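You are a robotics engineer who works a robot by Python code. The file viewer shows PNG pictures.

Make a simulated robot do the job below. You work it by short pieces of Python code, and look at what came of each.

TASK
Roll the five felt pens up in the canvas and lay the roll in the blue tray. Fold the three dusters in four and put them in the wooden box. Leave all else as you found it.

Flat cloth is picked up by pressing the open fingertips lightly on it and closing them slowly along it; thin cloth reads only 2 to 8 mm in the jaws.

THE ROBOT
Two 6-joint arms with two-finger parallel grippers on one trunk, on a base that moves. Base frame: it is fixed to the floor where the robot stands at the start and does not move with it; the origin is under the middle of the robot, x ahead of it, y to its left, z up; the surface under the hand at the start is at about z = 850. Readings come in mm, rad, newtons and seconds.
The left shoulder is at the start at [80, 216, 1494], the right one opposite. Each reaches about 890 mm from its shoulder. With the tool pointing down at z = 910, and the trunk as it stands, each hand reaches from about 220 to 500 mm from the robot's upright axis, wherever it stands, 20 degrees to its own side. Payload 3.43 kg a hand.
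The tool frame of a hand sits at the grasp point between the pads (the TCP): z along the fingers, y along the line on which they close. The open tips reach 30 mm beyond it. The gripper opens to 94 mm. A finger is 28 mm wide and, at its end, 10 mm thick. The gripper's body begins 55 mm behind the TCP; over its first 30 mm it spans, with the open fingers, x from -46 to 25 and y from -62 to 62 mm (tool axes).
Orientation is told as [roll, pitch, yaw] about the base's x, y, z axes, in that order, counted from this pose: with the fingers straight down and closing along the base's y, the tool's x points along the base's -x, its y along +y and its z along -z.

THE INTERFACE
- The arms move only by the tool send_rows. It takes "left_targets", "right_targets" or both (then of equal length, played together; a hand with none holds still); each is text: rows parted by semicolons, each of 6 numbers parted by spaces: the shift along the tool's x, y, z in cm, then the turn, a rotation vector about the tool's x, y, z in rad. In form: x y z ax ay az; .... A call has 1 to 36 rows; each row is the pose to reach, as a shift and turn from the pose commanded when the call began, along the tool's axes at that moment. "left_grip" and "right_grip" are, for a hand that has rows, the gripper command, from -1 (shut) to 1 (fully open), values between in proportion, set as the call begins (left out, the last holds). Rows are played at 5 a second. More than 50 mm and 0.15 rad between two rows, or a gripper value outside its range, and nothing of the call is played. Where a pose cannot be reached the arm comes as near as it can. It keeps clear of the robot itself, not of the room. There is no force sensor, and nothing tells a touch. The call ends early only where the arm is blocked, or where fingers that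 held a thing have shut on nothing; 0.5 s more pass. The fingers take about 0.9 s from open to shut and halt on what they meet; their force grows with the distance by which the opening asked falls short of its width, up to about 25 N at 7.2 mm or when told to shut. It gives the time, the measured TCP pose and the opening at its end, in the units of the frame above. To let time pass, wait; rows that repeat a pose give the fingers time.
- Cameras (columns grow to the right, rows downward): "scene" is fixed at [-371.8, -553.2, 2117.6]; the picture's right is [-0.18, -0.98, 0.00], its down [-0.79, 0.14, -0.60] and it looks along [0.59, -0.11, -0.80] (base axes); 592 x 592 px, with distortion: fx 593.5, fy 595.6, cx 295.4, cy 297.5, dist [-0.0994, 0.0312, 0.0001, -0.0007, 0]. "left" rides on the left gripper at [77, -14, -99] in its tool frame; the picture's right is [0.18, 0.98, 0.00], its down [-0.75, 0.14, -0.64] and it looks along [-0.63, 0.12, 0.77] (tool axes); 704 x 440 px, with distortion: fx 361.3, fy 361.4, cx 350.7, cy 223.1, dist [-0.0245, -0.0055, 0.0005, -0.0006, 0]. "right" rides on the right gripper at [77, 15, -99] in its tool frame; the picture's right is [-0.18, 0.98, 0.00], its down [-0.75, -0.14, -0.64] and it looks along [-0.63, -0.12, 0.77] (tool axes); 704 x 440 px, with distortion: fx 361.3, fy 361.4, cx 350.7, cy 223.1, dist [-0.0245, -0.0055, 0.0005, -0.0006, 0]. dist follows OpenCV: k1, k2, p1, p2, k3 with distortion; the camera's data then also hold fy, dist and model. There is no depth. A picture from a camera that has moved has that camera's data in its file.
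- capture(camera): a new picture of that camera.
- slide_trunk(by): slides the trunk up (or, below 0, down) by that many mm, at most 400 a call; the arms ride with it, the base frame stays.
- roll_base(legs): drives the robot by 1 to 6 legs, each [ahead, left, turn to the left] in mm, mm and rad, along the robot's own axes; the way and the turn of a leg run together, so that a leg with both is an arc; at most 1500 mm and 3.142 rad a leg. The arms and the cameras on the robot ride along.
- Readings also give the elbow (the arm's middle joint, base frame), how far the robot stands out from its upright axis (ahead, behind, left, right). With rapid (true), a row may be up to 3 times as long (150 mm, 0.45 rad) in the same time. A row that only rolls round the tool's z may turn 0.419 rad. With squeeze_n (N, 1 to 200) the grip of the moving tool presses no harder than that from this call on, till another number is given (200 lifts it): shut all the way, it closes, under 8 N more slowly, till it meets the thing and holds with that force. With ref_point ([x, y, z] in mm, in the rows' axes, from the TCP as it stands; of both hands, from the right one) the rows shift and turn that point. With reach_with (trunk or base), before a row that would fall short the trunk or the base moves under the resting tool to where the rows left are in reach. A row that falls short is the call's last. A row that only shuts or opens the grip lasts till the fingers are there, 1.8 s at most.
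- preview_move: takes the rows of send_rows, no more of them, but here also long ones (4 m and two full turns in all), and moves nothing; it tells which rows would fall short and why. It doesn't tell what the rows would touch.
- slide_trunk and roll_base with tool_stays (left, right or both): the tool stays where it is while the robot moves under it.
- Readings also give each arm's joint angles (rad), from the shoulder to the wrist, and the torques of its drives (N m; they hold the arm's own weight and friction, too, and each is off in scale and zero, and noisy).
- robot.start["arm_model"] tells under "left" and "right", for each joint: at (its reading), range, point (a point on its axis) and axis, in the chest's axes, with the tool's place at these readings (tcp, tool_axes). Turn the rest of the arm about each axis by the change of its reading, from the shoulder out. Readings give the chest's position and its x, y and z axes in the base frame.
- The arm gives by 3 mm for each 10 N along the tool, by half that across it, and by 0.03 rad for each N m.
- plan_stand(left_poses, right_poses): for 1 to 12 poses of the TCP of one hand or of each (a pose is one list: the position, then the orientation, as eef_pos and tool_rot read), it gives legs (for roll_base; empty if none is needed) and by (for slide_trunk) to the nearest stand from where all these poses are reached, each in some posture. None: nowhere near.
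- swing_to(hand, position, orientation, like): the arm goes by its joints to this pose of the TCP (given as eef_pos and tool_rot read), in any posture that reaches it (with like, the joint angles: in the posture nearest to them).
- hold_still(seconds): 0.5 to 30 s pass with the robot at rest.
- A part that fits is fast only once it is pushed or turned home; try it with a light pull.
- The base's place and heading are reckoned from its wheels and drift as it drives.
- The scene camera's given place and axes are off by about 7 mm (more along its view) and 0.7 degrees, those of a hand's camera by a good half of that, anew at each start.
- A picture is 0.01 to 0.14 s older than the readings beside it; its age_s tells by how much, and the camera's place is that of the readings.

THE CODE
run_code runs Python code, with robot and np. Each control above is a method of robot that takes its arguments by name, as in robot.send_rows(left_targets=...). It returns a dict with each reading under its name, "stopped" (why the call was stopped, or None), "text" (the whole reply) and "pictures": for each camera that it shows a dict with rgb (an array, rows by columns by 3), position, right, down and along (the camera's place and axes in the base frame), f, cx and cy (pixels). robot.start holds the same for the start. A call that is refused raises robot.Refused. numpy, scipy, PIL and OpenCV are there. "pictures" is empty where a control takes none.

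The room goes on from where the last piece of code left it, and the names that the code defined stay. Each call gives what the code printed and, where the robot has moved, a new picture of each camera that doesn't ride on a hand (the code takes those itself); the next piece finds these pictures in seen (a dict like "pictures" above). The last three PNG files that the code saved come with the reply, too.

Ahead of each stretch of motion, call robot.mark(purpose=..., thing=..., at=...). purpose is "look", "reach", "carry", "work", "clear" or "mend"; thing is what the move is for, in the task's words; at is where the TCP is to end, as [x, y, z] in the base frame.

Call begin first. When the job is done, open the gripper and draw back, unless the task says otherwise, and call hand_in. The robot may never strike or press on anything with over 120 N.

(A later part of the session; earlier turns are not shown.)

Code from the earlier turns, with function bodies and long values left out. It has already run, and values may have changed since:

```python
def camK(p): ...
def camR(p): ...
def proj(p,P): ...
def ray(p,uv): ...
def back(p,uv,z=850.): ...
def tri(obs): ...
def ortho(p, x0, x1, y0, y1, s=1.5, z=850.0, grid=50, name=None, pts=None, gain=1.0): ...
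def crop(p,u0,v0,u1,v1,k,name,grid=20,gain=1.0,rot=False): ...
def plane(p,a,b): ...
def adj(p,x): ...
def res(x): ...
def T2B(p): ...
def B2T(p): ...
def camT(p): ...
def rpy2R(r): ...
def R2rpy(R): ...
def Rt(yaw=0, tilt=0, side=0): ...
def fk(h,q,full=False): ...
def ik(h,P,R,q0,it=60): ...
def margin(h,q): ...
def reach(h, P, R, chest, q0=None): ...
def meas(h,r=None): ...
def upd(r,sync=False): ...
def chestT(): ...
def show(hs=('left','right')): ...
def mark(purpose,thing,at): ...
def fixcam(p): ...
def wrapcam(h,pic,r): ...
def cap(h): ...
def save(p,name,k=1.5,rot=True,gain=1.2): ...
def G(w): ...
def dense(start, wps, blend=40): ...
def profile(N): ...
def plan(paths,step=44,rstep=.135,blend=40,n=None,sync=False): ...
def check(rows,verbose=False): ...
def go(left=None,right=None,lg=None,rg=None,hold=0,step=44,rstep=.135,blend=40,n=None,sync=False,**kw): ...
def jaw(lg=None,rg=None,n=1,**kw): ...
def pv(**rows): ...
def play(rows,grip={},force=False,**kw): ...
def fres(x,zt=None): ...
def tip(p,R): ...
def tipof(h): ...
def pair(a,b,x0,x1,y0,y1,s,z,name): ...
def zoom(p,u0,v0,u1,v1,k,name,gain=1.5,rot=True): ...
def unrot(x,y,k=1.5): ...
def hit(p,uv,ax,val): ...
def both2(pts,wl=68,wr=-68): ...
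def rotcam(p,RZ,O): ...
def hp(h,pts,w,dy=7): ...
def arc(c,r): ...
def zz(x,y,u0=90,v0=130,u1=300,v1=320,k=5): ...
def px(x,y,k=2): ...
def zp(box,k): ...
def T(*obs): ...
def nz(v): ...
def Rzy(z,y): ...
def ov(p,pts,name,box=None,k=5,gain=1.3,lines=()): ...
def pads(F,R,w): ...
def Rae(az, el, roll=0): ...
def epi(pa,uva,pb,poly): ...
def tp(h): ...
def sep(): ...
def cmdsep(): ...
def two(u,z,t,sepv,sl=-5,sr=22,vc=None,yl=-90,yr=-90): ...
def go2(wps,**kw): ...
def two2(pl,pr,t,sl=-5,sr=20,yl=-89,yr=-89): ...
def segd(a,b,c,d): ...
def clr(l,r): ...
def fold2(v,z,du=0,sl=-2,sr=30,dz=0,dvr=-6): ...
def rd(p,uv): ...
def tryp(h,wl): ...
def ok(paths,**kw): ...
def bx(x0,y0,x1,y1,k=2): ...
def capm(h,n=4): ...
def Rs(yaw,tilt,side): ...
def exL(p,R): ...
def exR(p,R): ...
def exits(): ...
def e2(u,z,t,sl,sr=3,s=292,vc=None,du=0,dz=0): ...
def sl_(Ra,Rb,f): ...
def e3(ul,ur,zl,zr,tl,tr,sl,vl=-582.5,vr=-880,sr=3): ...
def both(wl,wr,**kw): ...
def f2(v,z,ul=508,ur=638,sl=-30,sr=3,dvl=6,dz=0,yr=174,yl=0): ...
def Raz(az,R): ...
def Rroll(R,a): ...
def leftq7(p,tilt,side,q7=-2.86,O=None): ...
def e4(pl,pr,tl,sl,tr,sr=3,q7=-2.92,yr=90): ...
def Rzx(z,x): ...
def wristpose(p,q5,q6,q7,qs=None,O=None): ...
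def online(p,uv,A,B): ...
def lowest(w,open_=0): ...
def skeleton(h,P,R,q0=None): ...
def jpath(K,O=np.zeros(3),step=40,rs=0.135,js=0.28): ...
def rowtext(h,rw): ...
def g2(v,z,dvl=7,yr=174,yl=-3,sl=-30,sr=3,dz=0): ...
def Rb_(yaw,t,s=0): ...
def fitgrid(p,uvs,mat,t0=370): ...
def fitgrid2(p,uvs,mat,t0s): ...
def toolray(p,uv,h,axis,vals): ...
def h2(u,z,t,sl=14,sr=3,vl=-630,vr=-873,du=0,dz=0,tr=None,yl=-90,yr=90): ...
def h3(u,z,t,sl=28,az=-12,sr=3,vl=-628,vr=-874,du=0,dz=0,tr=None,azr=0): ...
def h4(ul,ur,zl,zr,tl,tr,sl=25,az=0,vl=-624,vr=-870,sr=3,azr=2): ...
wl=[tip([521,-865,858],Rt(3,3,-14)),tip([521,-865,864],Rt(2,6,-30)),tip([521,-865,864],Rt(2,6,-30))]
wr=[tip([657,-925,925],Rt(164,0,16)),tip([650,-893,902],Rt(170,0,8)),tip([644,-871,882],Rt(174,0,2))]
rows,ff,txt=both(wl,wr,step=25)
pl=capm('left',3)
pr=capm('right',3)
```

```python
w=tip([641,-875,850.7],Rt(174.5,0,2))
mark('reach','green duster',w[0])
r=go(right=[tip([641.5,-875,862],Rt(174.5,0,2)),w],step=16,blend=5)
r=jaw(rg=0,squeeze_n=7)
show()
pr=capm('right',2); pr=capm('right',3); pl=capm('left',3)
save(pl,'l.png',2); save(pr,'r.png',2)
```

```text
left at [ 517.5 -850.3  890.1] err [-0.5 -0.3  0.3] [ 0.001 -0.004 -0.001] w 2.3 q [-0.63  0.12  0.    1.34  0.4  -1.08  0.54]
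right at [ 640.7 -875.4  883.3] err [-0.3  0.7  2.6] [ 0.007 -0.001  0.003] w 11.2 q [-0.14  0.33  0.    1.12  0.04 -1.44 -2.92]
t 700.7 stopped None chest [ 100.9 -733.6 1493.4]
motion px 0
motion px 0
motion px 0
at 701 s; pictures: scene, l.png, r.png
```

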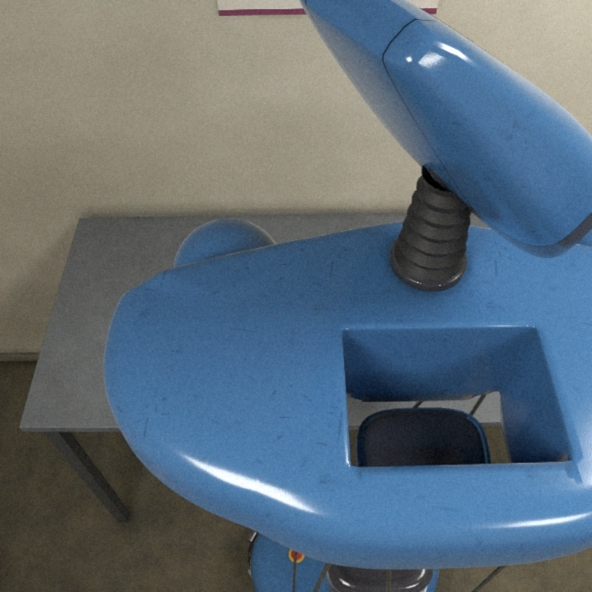

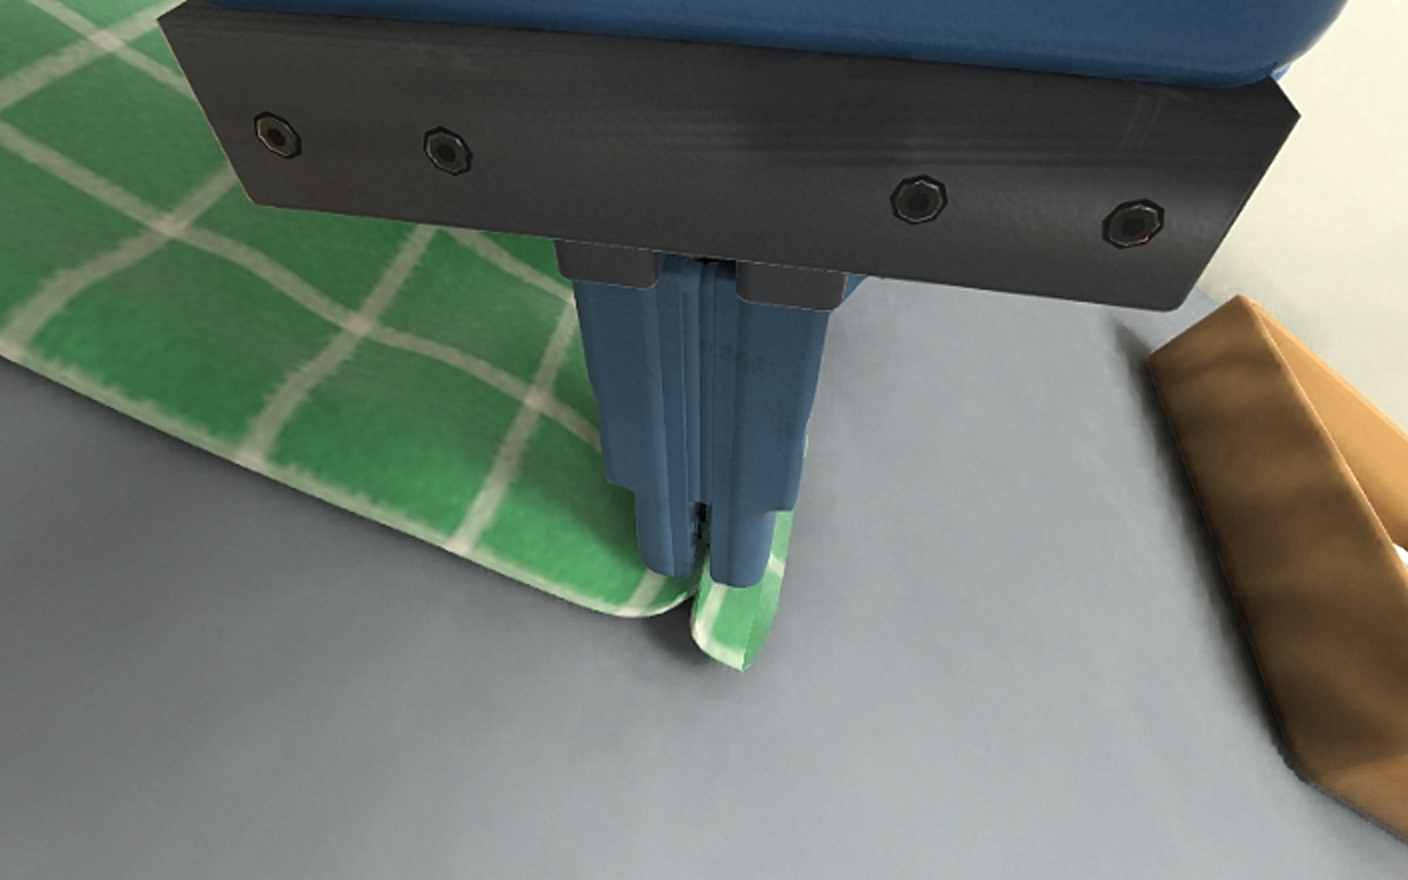

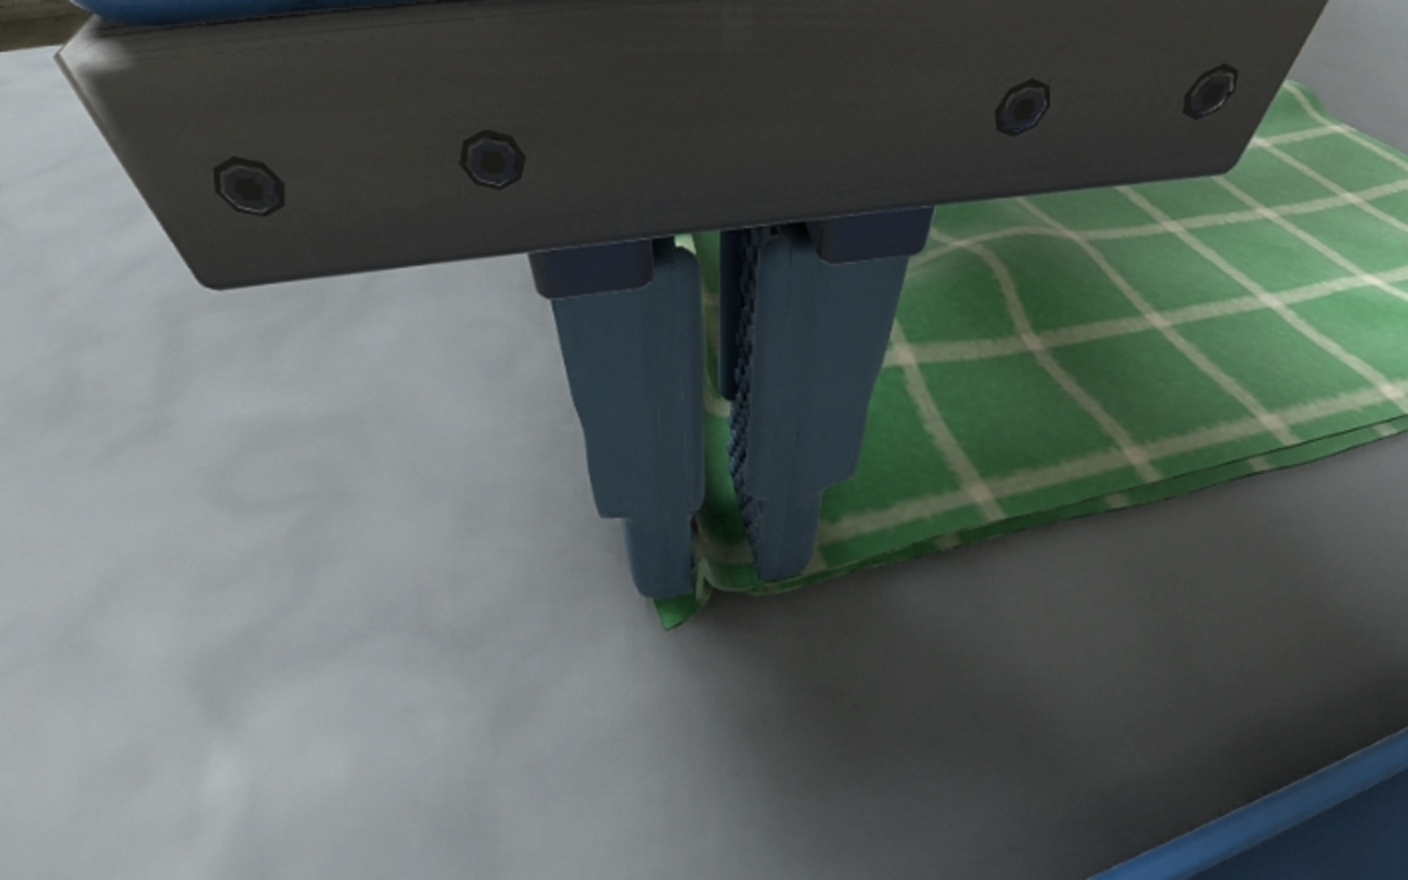

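```python
r=jaw(rg=0,squeeze_n=22)
show()
pr=capm('right',2); pr=capm('right',3)
zoom(pr,*bx(540,400,940,700),6,'z.png',1.8)
```

```text
left at [ 517.4 -850.4  890.2] err [-0.7 -0.4  0.4] [ 0.001 -0.004 -0.001] w 2.3 q [-0.63  0.12  0.    1.34  0.4  -1.08  0.54]
right at [ 641.1 -875.1  884.6] err [0.1 0.9 3.9] [0.003 0.005 0.003] w 8.2 q [-0.14  0.34  0.    1.12  0.04 -1.45 -2.91]
t 701.1 stopped None chest [ 100.6 -733.8 1493.5]
motion px 0
motion px 0
at 701 s; pictures: scene, z.png
```

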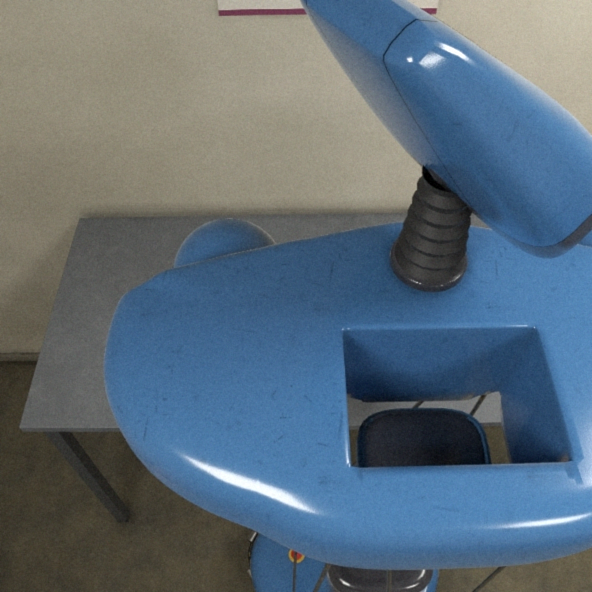

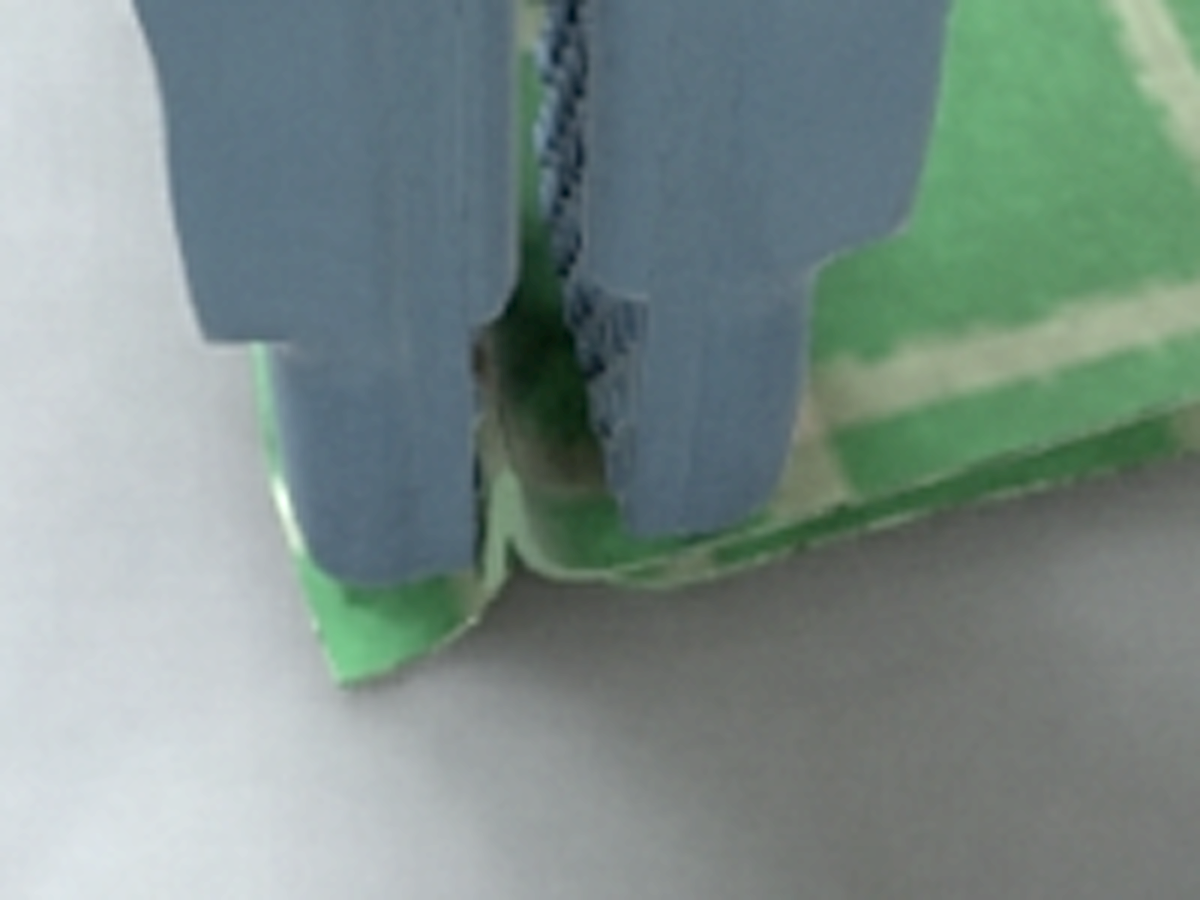

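```python
def h2(v,z,dvl=9,yr=175,yl=2,sl=-30,sr=3,dz=0,k=0.07,dul=0,dur=0):
    du=-(v+875)*k
    return f2(v,z,ul=521+du+dul,ur=641+du+dur,sl=sl,sr=sr,dvl=dvl,dz=dz,yr=yr,yl=yl)
ws=[h2(-875,858,dz=8,dvl=10),h2(-871,874,dz=2),h2(-853,898)]
wl=[w[0] for w in ws];wr=[w[1] for w in ws]
rows,ff,txt=both(wl,wr,step=10,blend=8)
print(ff,txt)
mark('work','green duster',wr[-1][0])
r=play(rows,{})
show()
pr=capm('right',2); pr=capm('right',3); pl=capm('left',3)
save(pl,'l.png',2); save(pr,'r.png',2)
```

```text
[165, 167, 167, 168, 168, 169, 169] every row is in reach
left at [ 515.5 -829.2  923.8] err [-0.  -0.2  0.1] [ 0.004  0.001 -0.001] w 2.3 q [-0.6   0.05  0.    1.53  0.37 -1.18  0.56]
right at [ 639.  -853.6  928. ] err [-0.4  0.9  0. ] [0.    0.005 0.004] w 3.4 q [-0.18  0.31  0.    1.29  0.05 -1.6  -2.87]
t 703.1 stopped None chest [ 101.7 -734.  1493.4]
motion px 0
motion px 0
motion px 0
at 703 s; pictures: scene, l.png, r.png
```

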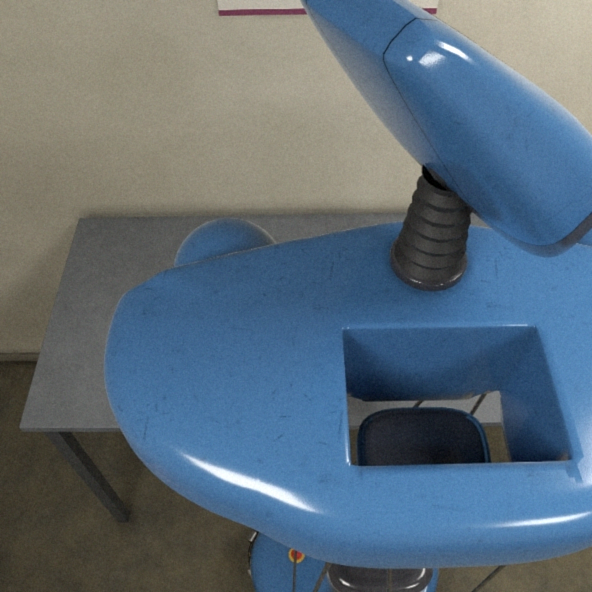

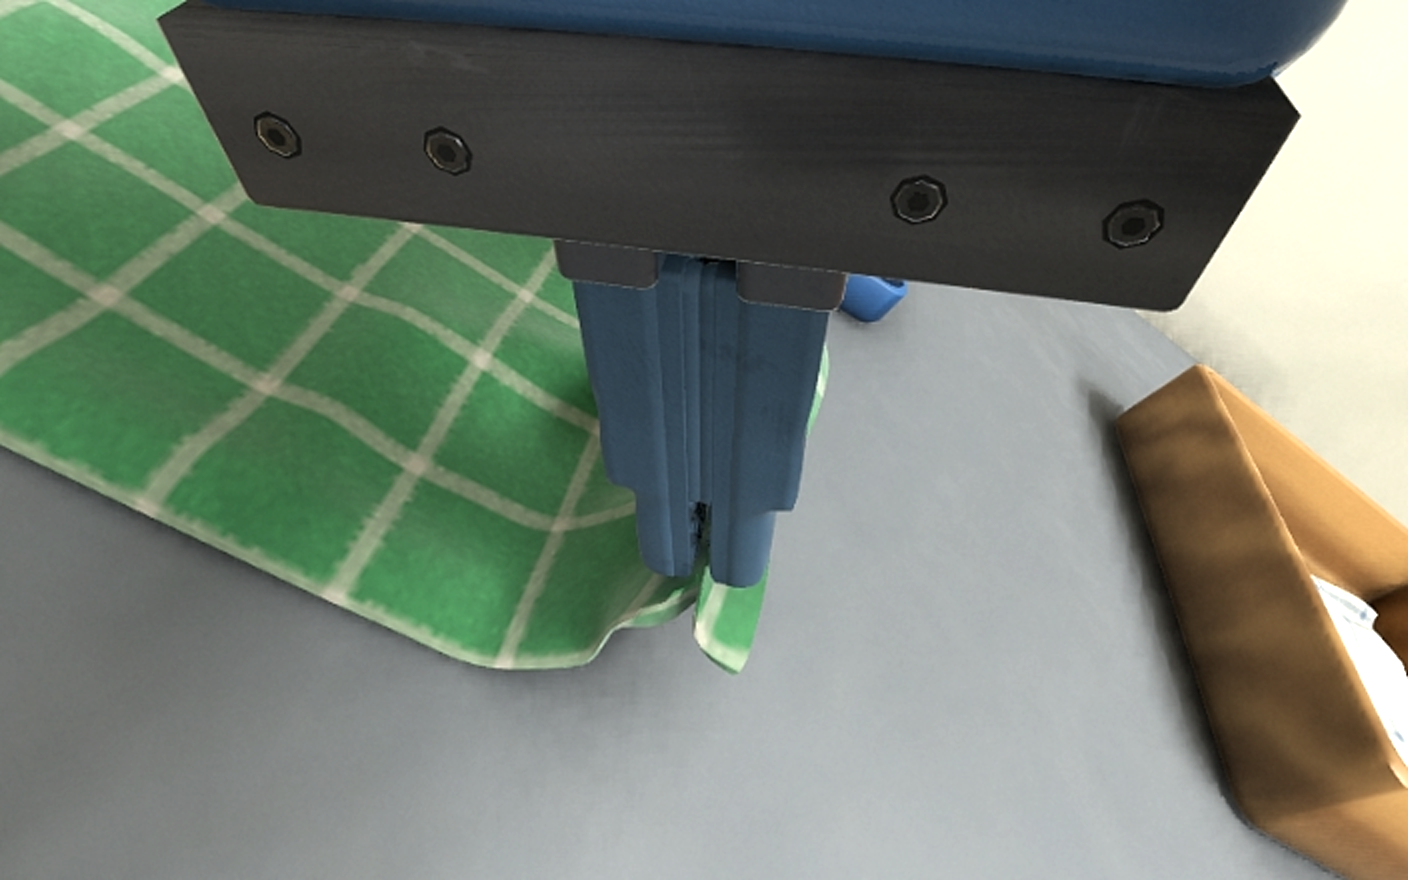

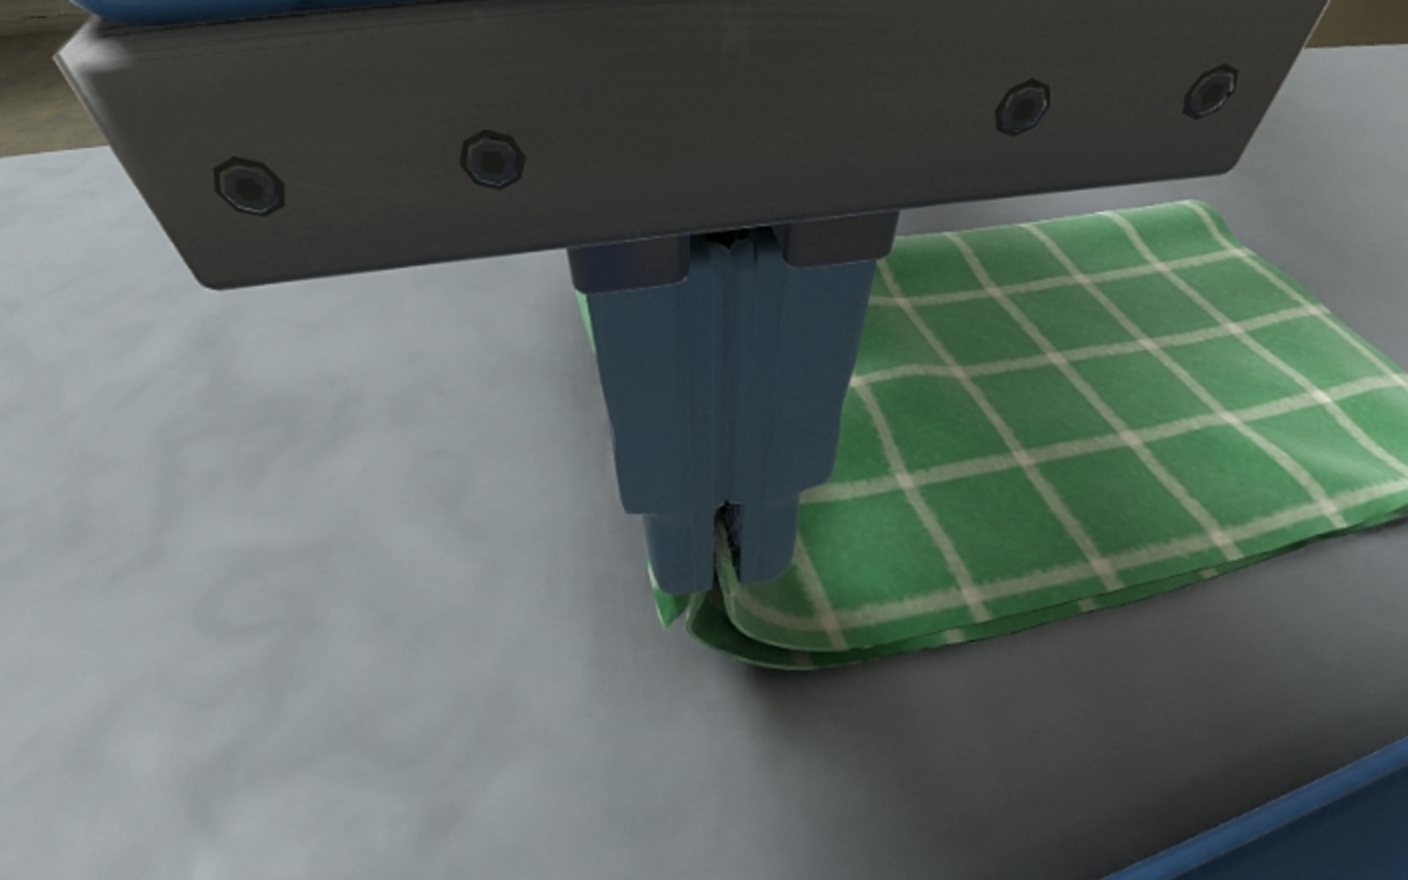

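```python
ortho(pr,440,740,-960,-500,s=2.5,z=853,name='o.png',gain=1.5)
ortho(pl,440,740,-960,-600,s=2.5,z=853,name='o2.png',gain=1.5)
zoom(pr,*bx(540,400,940,700),6,'z.png',1.8)
```

```text
at 703 s; pictures: o.png, o2.png, z.png
```

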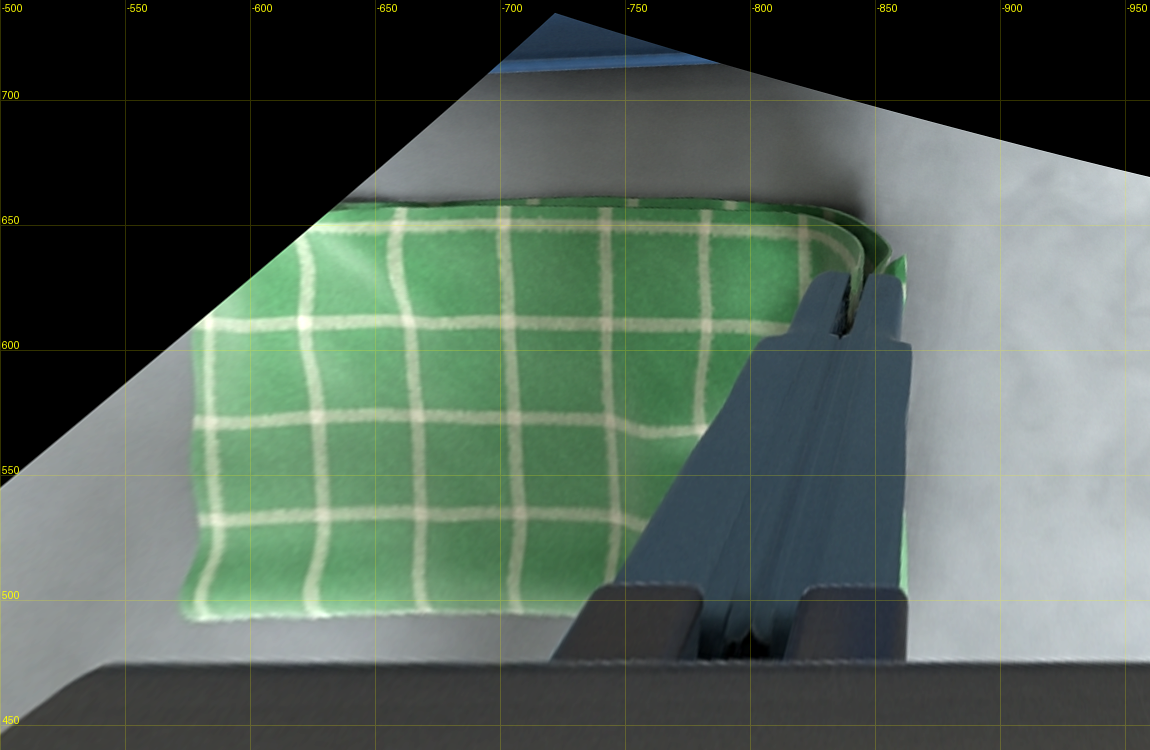

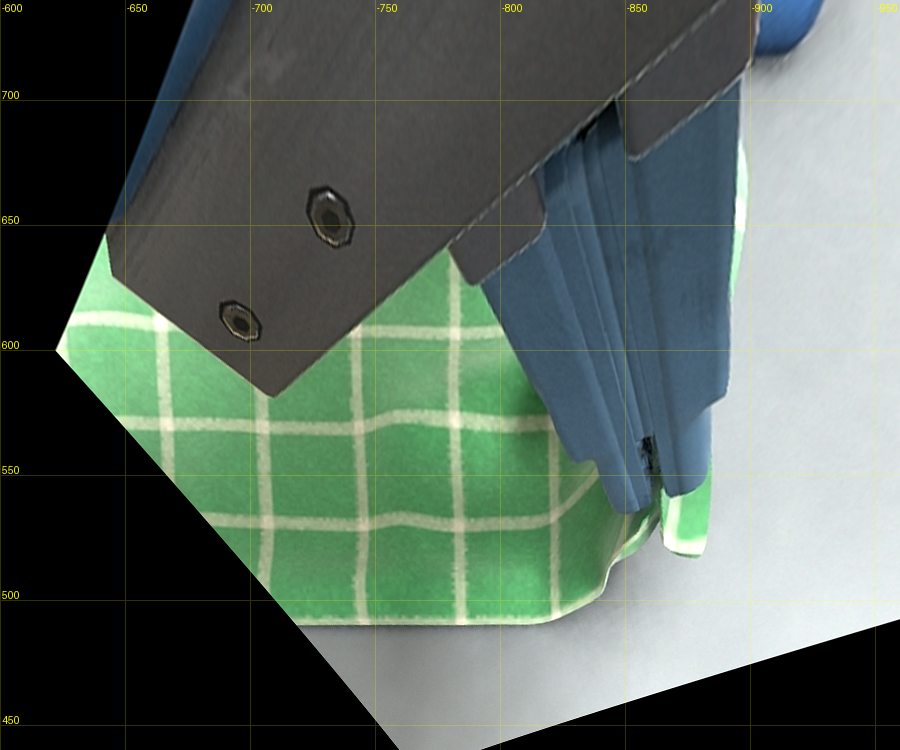

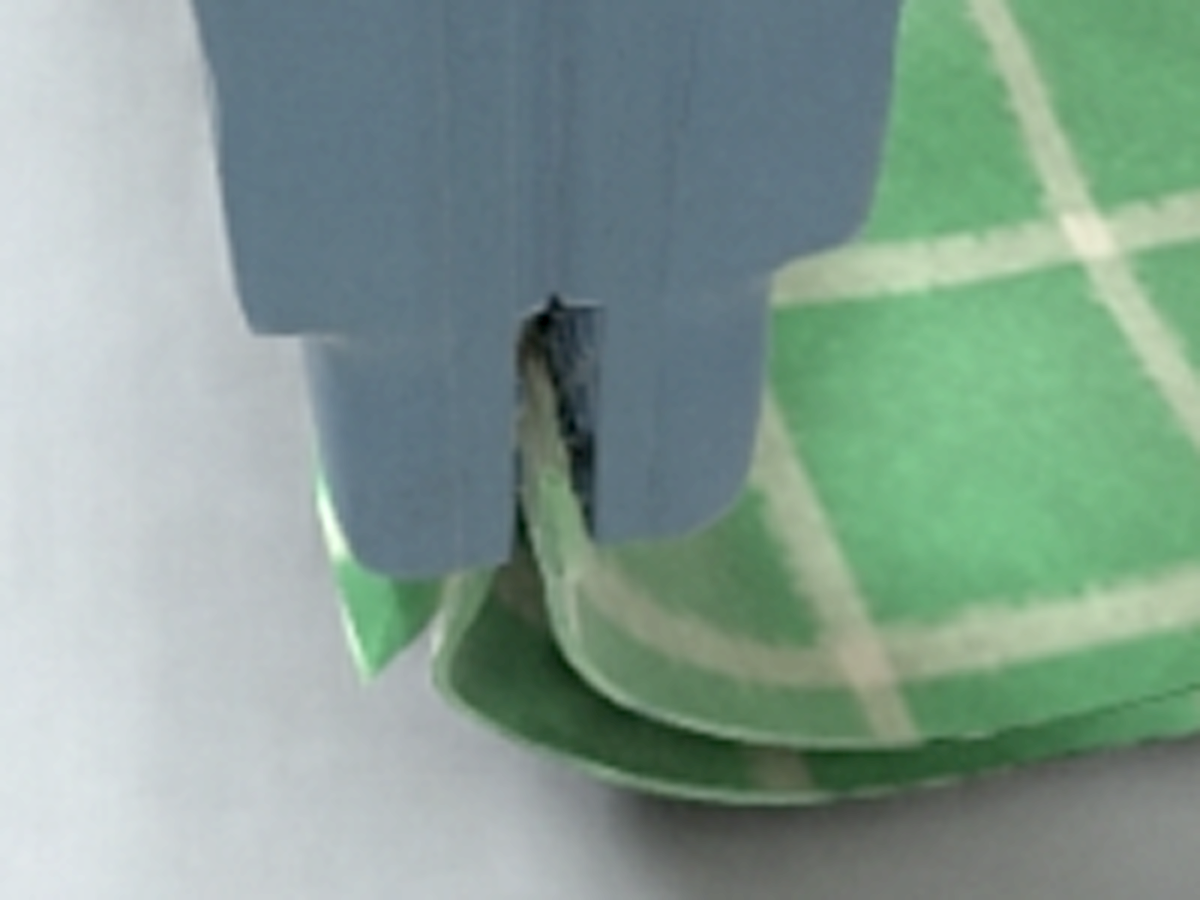

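```python
def k2(v,z,dvl=7,yr=176,yl=0,sl=-30,sr=3,dz=0,ul=519,ur=641,tr=0,tl=8):
    return tip([ul,v+dvl,z+dz],Rt(yl,tl,sl)),tip([ur,v,z],Rt(yr,tr,sr))
ws=[k2(-802,940,dvl=8,ul=519,ur=640,sr=4),k2(-742,953,sr=7,tr=1),k2(-686,933,sr=10,tr=3,sl=-27),k2(-654,894,sr=13,tr=4,sl=-23)]
wl=[w[0] for w in ws];wr=[w[1] for w in ws]
rows,ff,txt=both(wl,wr,step=18,blend=40)
print(ff,txt);check(rows,True)
ws2=ws+[k2(-627,866,sr=14,tr=5,sl=-16)]
rows2,ff,txt=both([w[0] for w in ws2],[w[1] for w in ws2],step=22,blend=40)
print(ff,txt);check(rows2,True)
print(clr(*ws2[-1]))
```

```text
[171, 174, 177, 181, 186, 192, 197, 200, 201, 202, 202, 201, 201, 200] every row is in reach
left 14 rows; margin 0.52 jump 0.06 end [-0.13 -0.13  0.    1.75  0.38 -1.43  0.1 ]
right 14 rows; margin 0.14 jump 0.07 end [-0.5   0.45  0.    1.05  0.17 -1.33 -2.6 ]
[171, 175, 179, 184, 190, 197, 200, 202, 202, 202, 200, 193, 184, 180] every row is in reach
left 14 rows; margin 0.52 jump 0.07 end [-0.13 -0.13  0.    1.69  0.26 -1.39  0.1 ]
right 14 rows; margin 0.15 jump 0.1 end [-0.54  0.51  0.    0.85  0.18 -1.16 -2.58]
{'el': 0.0, 'er': 0.0, 'ml': 0.62, 'mr': 0.42, 'ff': 180, 'fh': 184, 'hf': 176, 'hh': 136, 'q7': (np.float64(0.1), np.float64(-2.58))}
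at 703 s; pictures: scene
```

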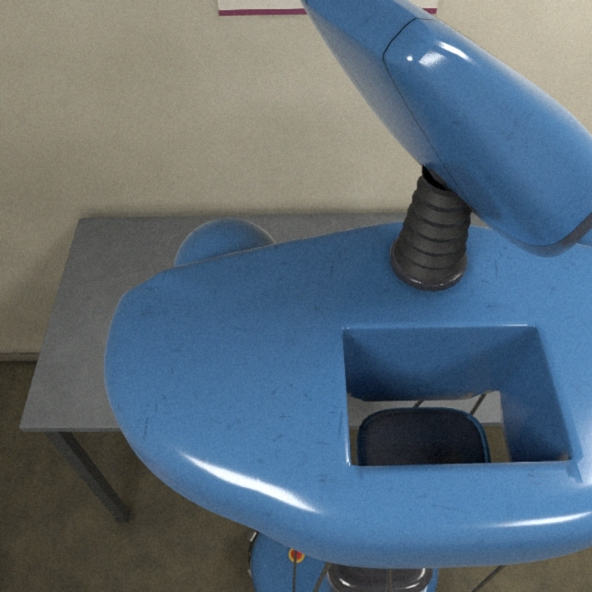

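```python
mark('work','green duster',wr[-1][0])
rows,ff,txt=both(wl,wr,step=18,blend=40)
r=play(rows,{})
show()
pr=capm('right',2); pr=capm('right',3); pl=capm('left',3)
save(pl,'l.png',2); save(pr,'r.png',2)
ortho(pr,440,740,-820,-500,s=3,z=853,name='o.png',gain=1.5)
```

```text
left at [ 515.5 -635.   920.9] err [ 0.5  0.4 -0.4] [-0.003 -0.002 -0.002] w 2.3 q [-0.12 -0.13  0.    1.75  0.39 -1.43  0.1 ]
right at [ 638.4 -660.1  923. ] err [-0.6  0.6 -0.2] [-0.001  0.006 -0.001] w 3.4 q [-0.5   0.45  0.    1.04  0.17 -1.33 -2.6 ]
t 706.4 stopped None chest [ 101.7 -734.1 1493.4]
motion px 0
motion px 0
motion px 13415
at 706 s; pictures: scene, l.png, r.png, o.png
```

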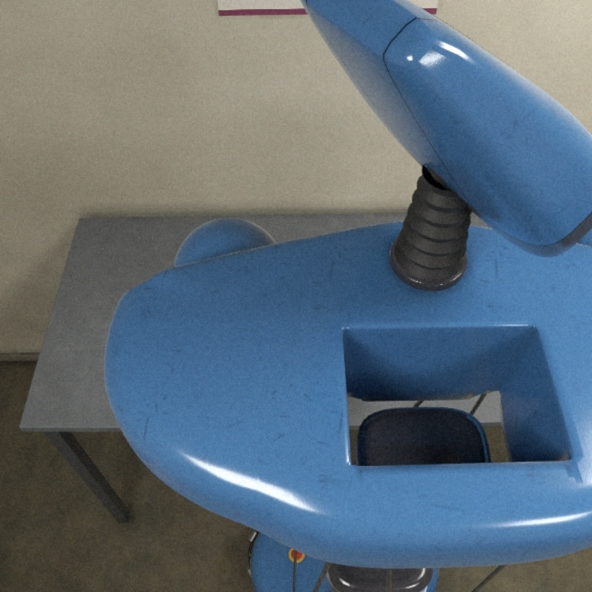

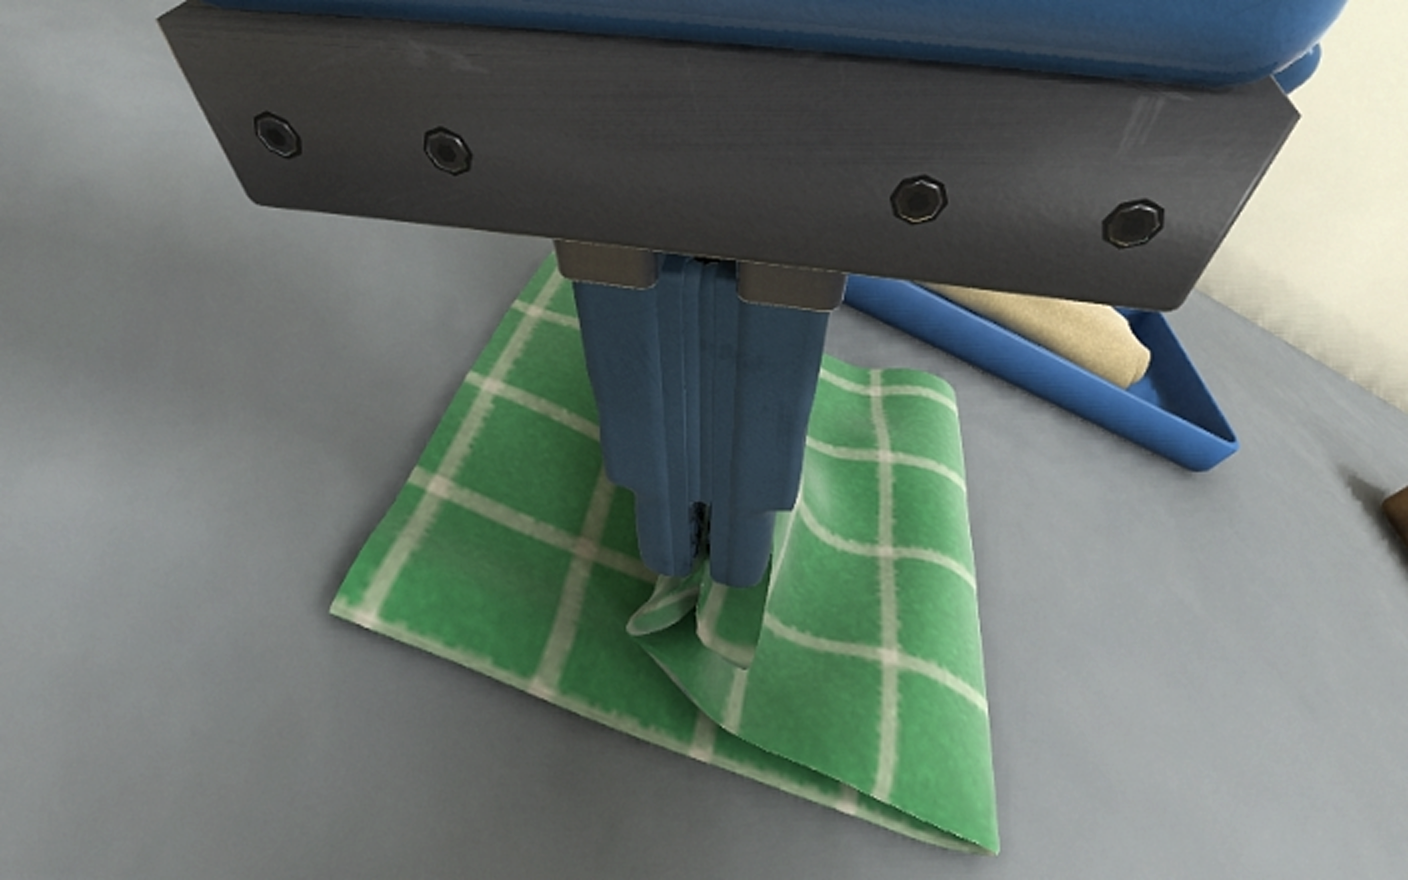

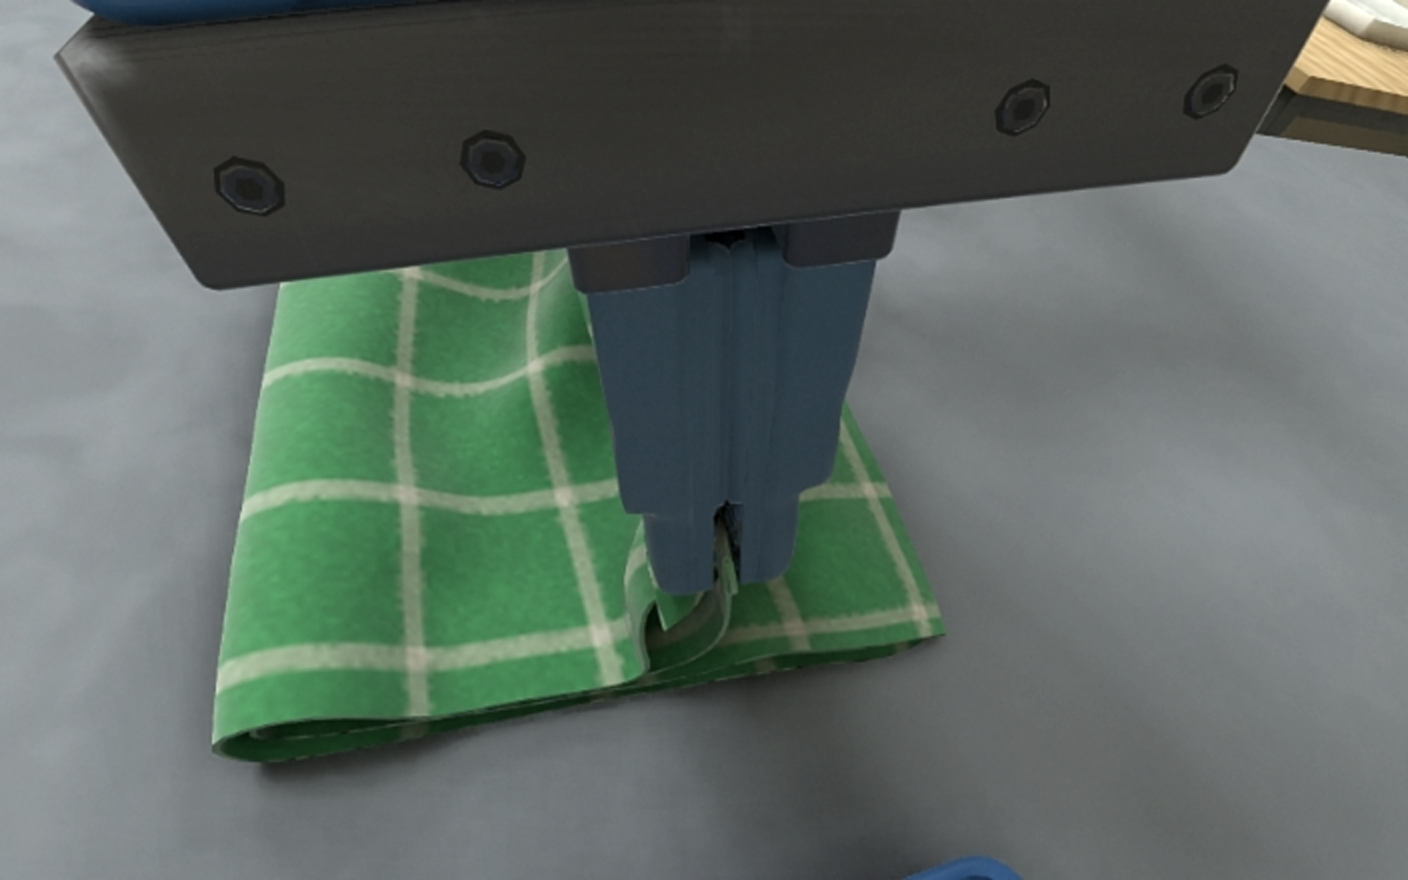

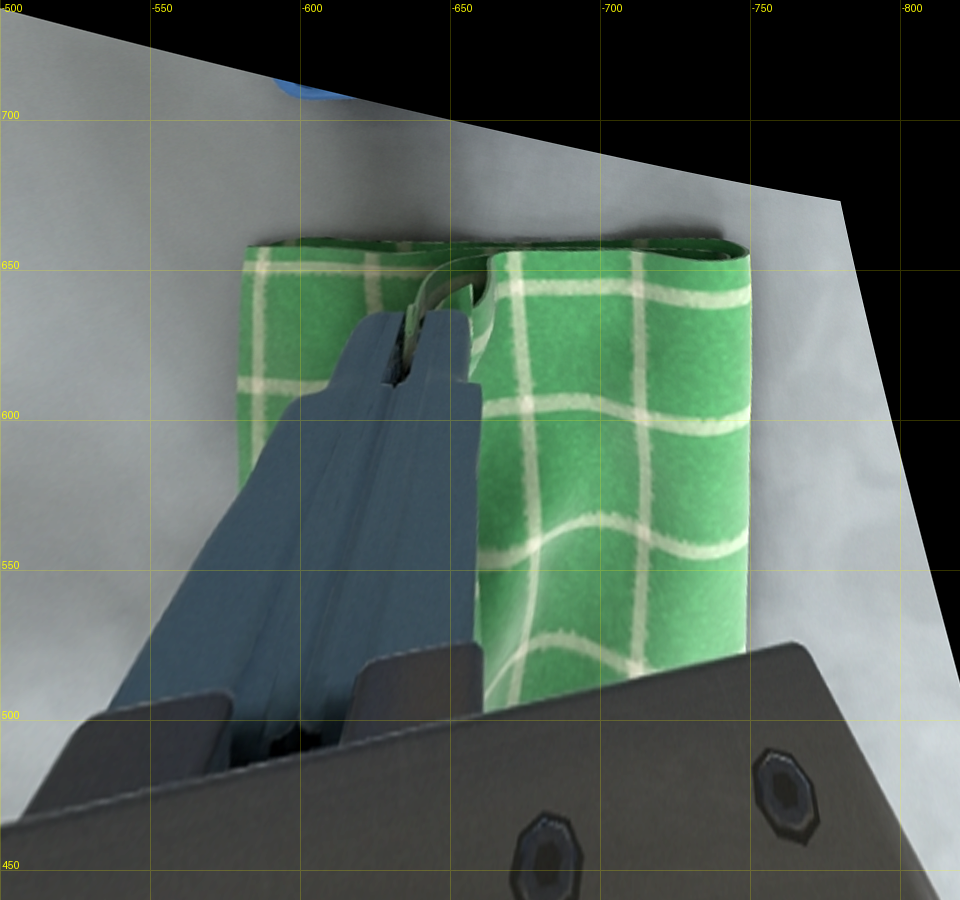

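```python
ws=[k2(-637,876,sr=14,tr=4,sl=-19,ul=518,ur=642),k2(-627,865,sr=12,tr=4,sl=-16,ul=517.5,ur=642.5)]
wl=[w[0] for w in ws];wr=[w[1] for w in ws]
print([round(lowest(w,3),1) for w in wl+wr])
rows,ff,txt=both(wl,wr,step=9,blend=10); print(ff,txt)
mark('work','green duster',wr[-1][0])
r=play(rows,{})
show()
pr=capm('right',2); pr=capm('right',3); pl=capm('left',2); pl=capm('left',3)
save(pl,'l.png',2); save(pr,'r.png',2)
ortho(pr,440,740,-820,-500,s=3,z=855,name='o.png',gain=1.5)
```

```text
[np.float64(870.4), np.float64(859.9), np.float64(872.4), np.float64(861.8)]
[199, 196, 193, 187, 181, 178] every row is in reach
left at [ 513.6 -611.7  894.1] err [0.2 0.  0.6] [-0.002 -0.003 -0.003] w 2.3 q [-0.13 -0.13  0.    1.69  0.26 -1.39  0.09]
right at [ 639.5 -632.9  894.7] err [-1.   0.4  0.4] [0.006 0.005 0.001] w 3.4 q [-0.55  0.55  0.    0.79  0.16 -1.18 -2.57]
t 708.0 stopped None chest [ 101.5 -734.1 1493.4]
motion px 63833
motion px 47528
motion px 0
motion px 0
at 708 s; pictures: scene, l.png, r.png, o.png
```

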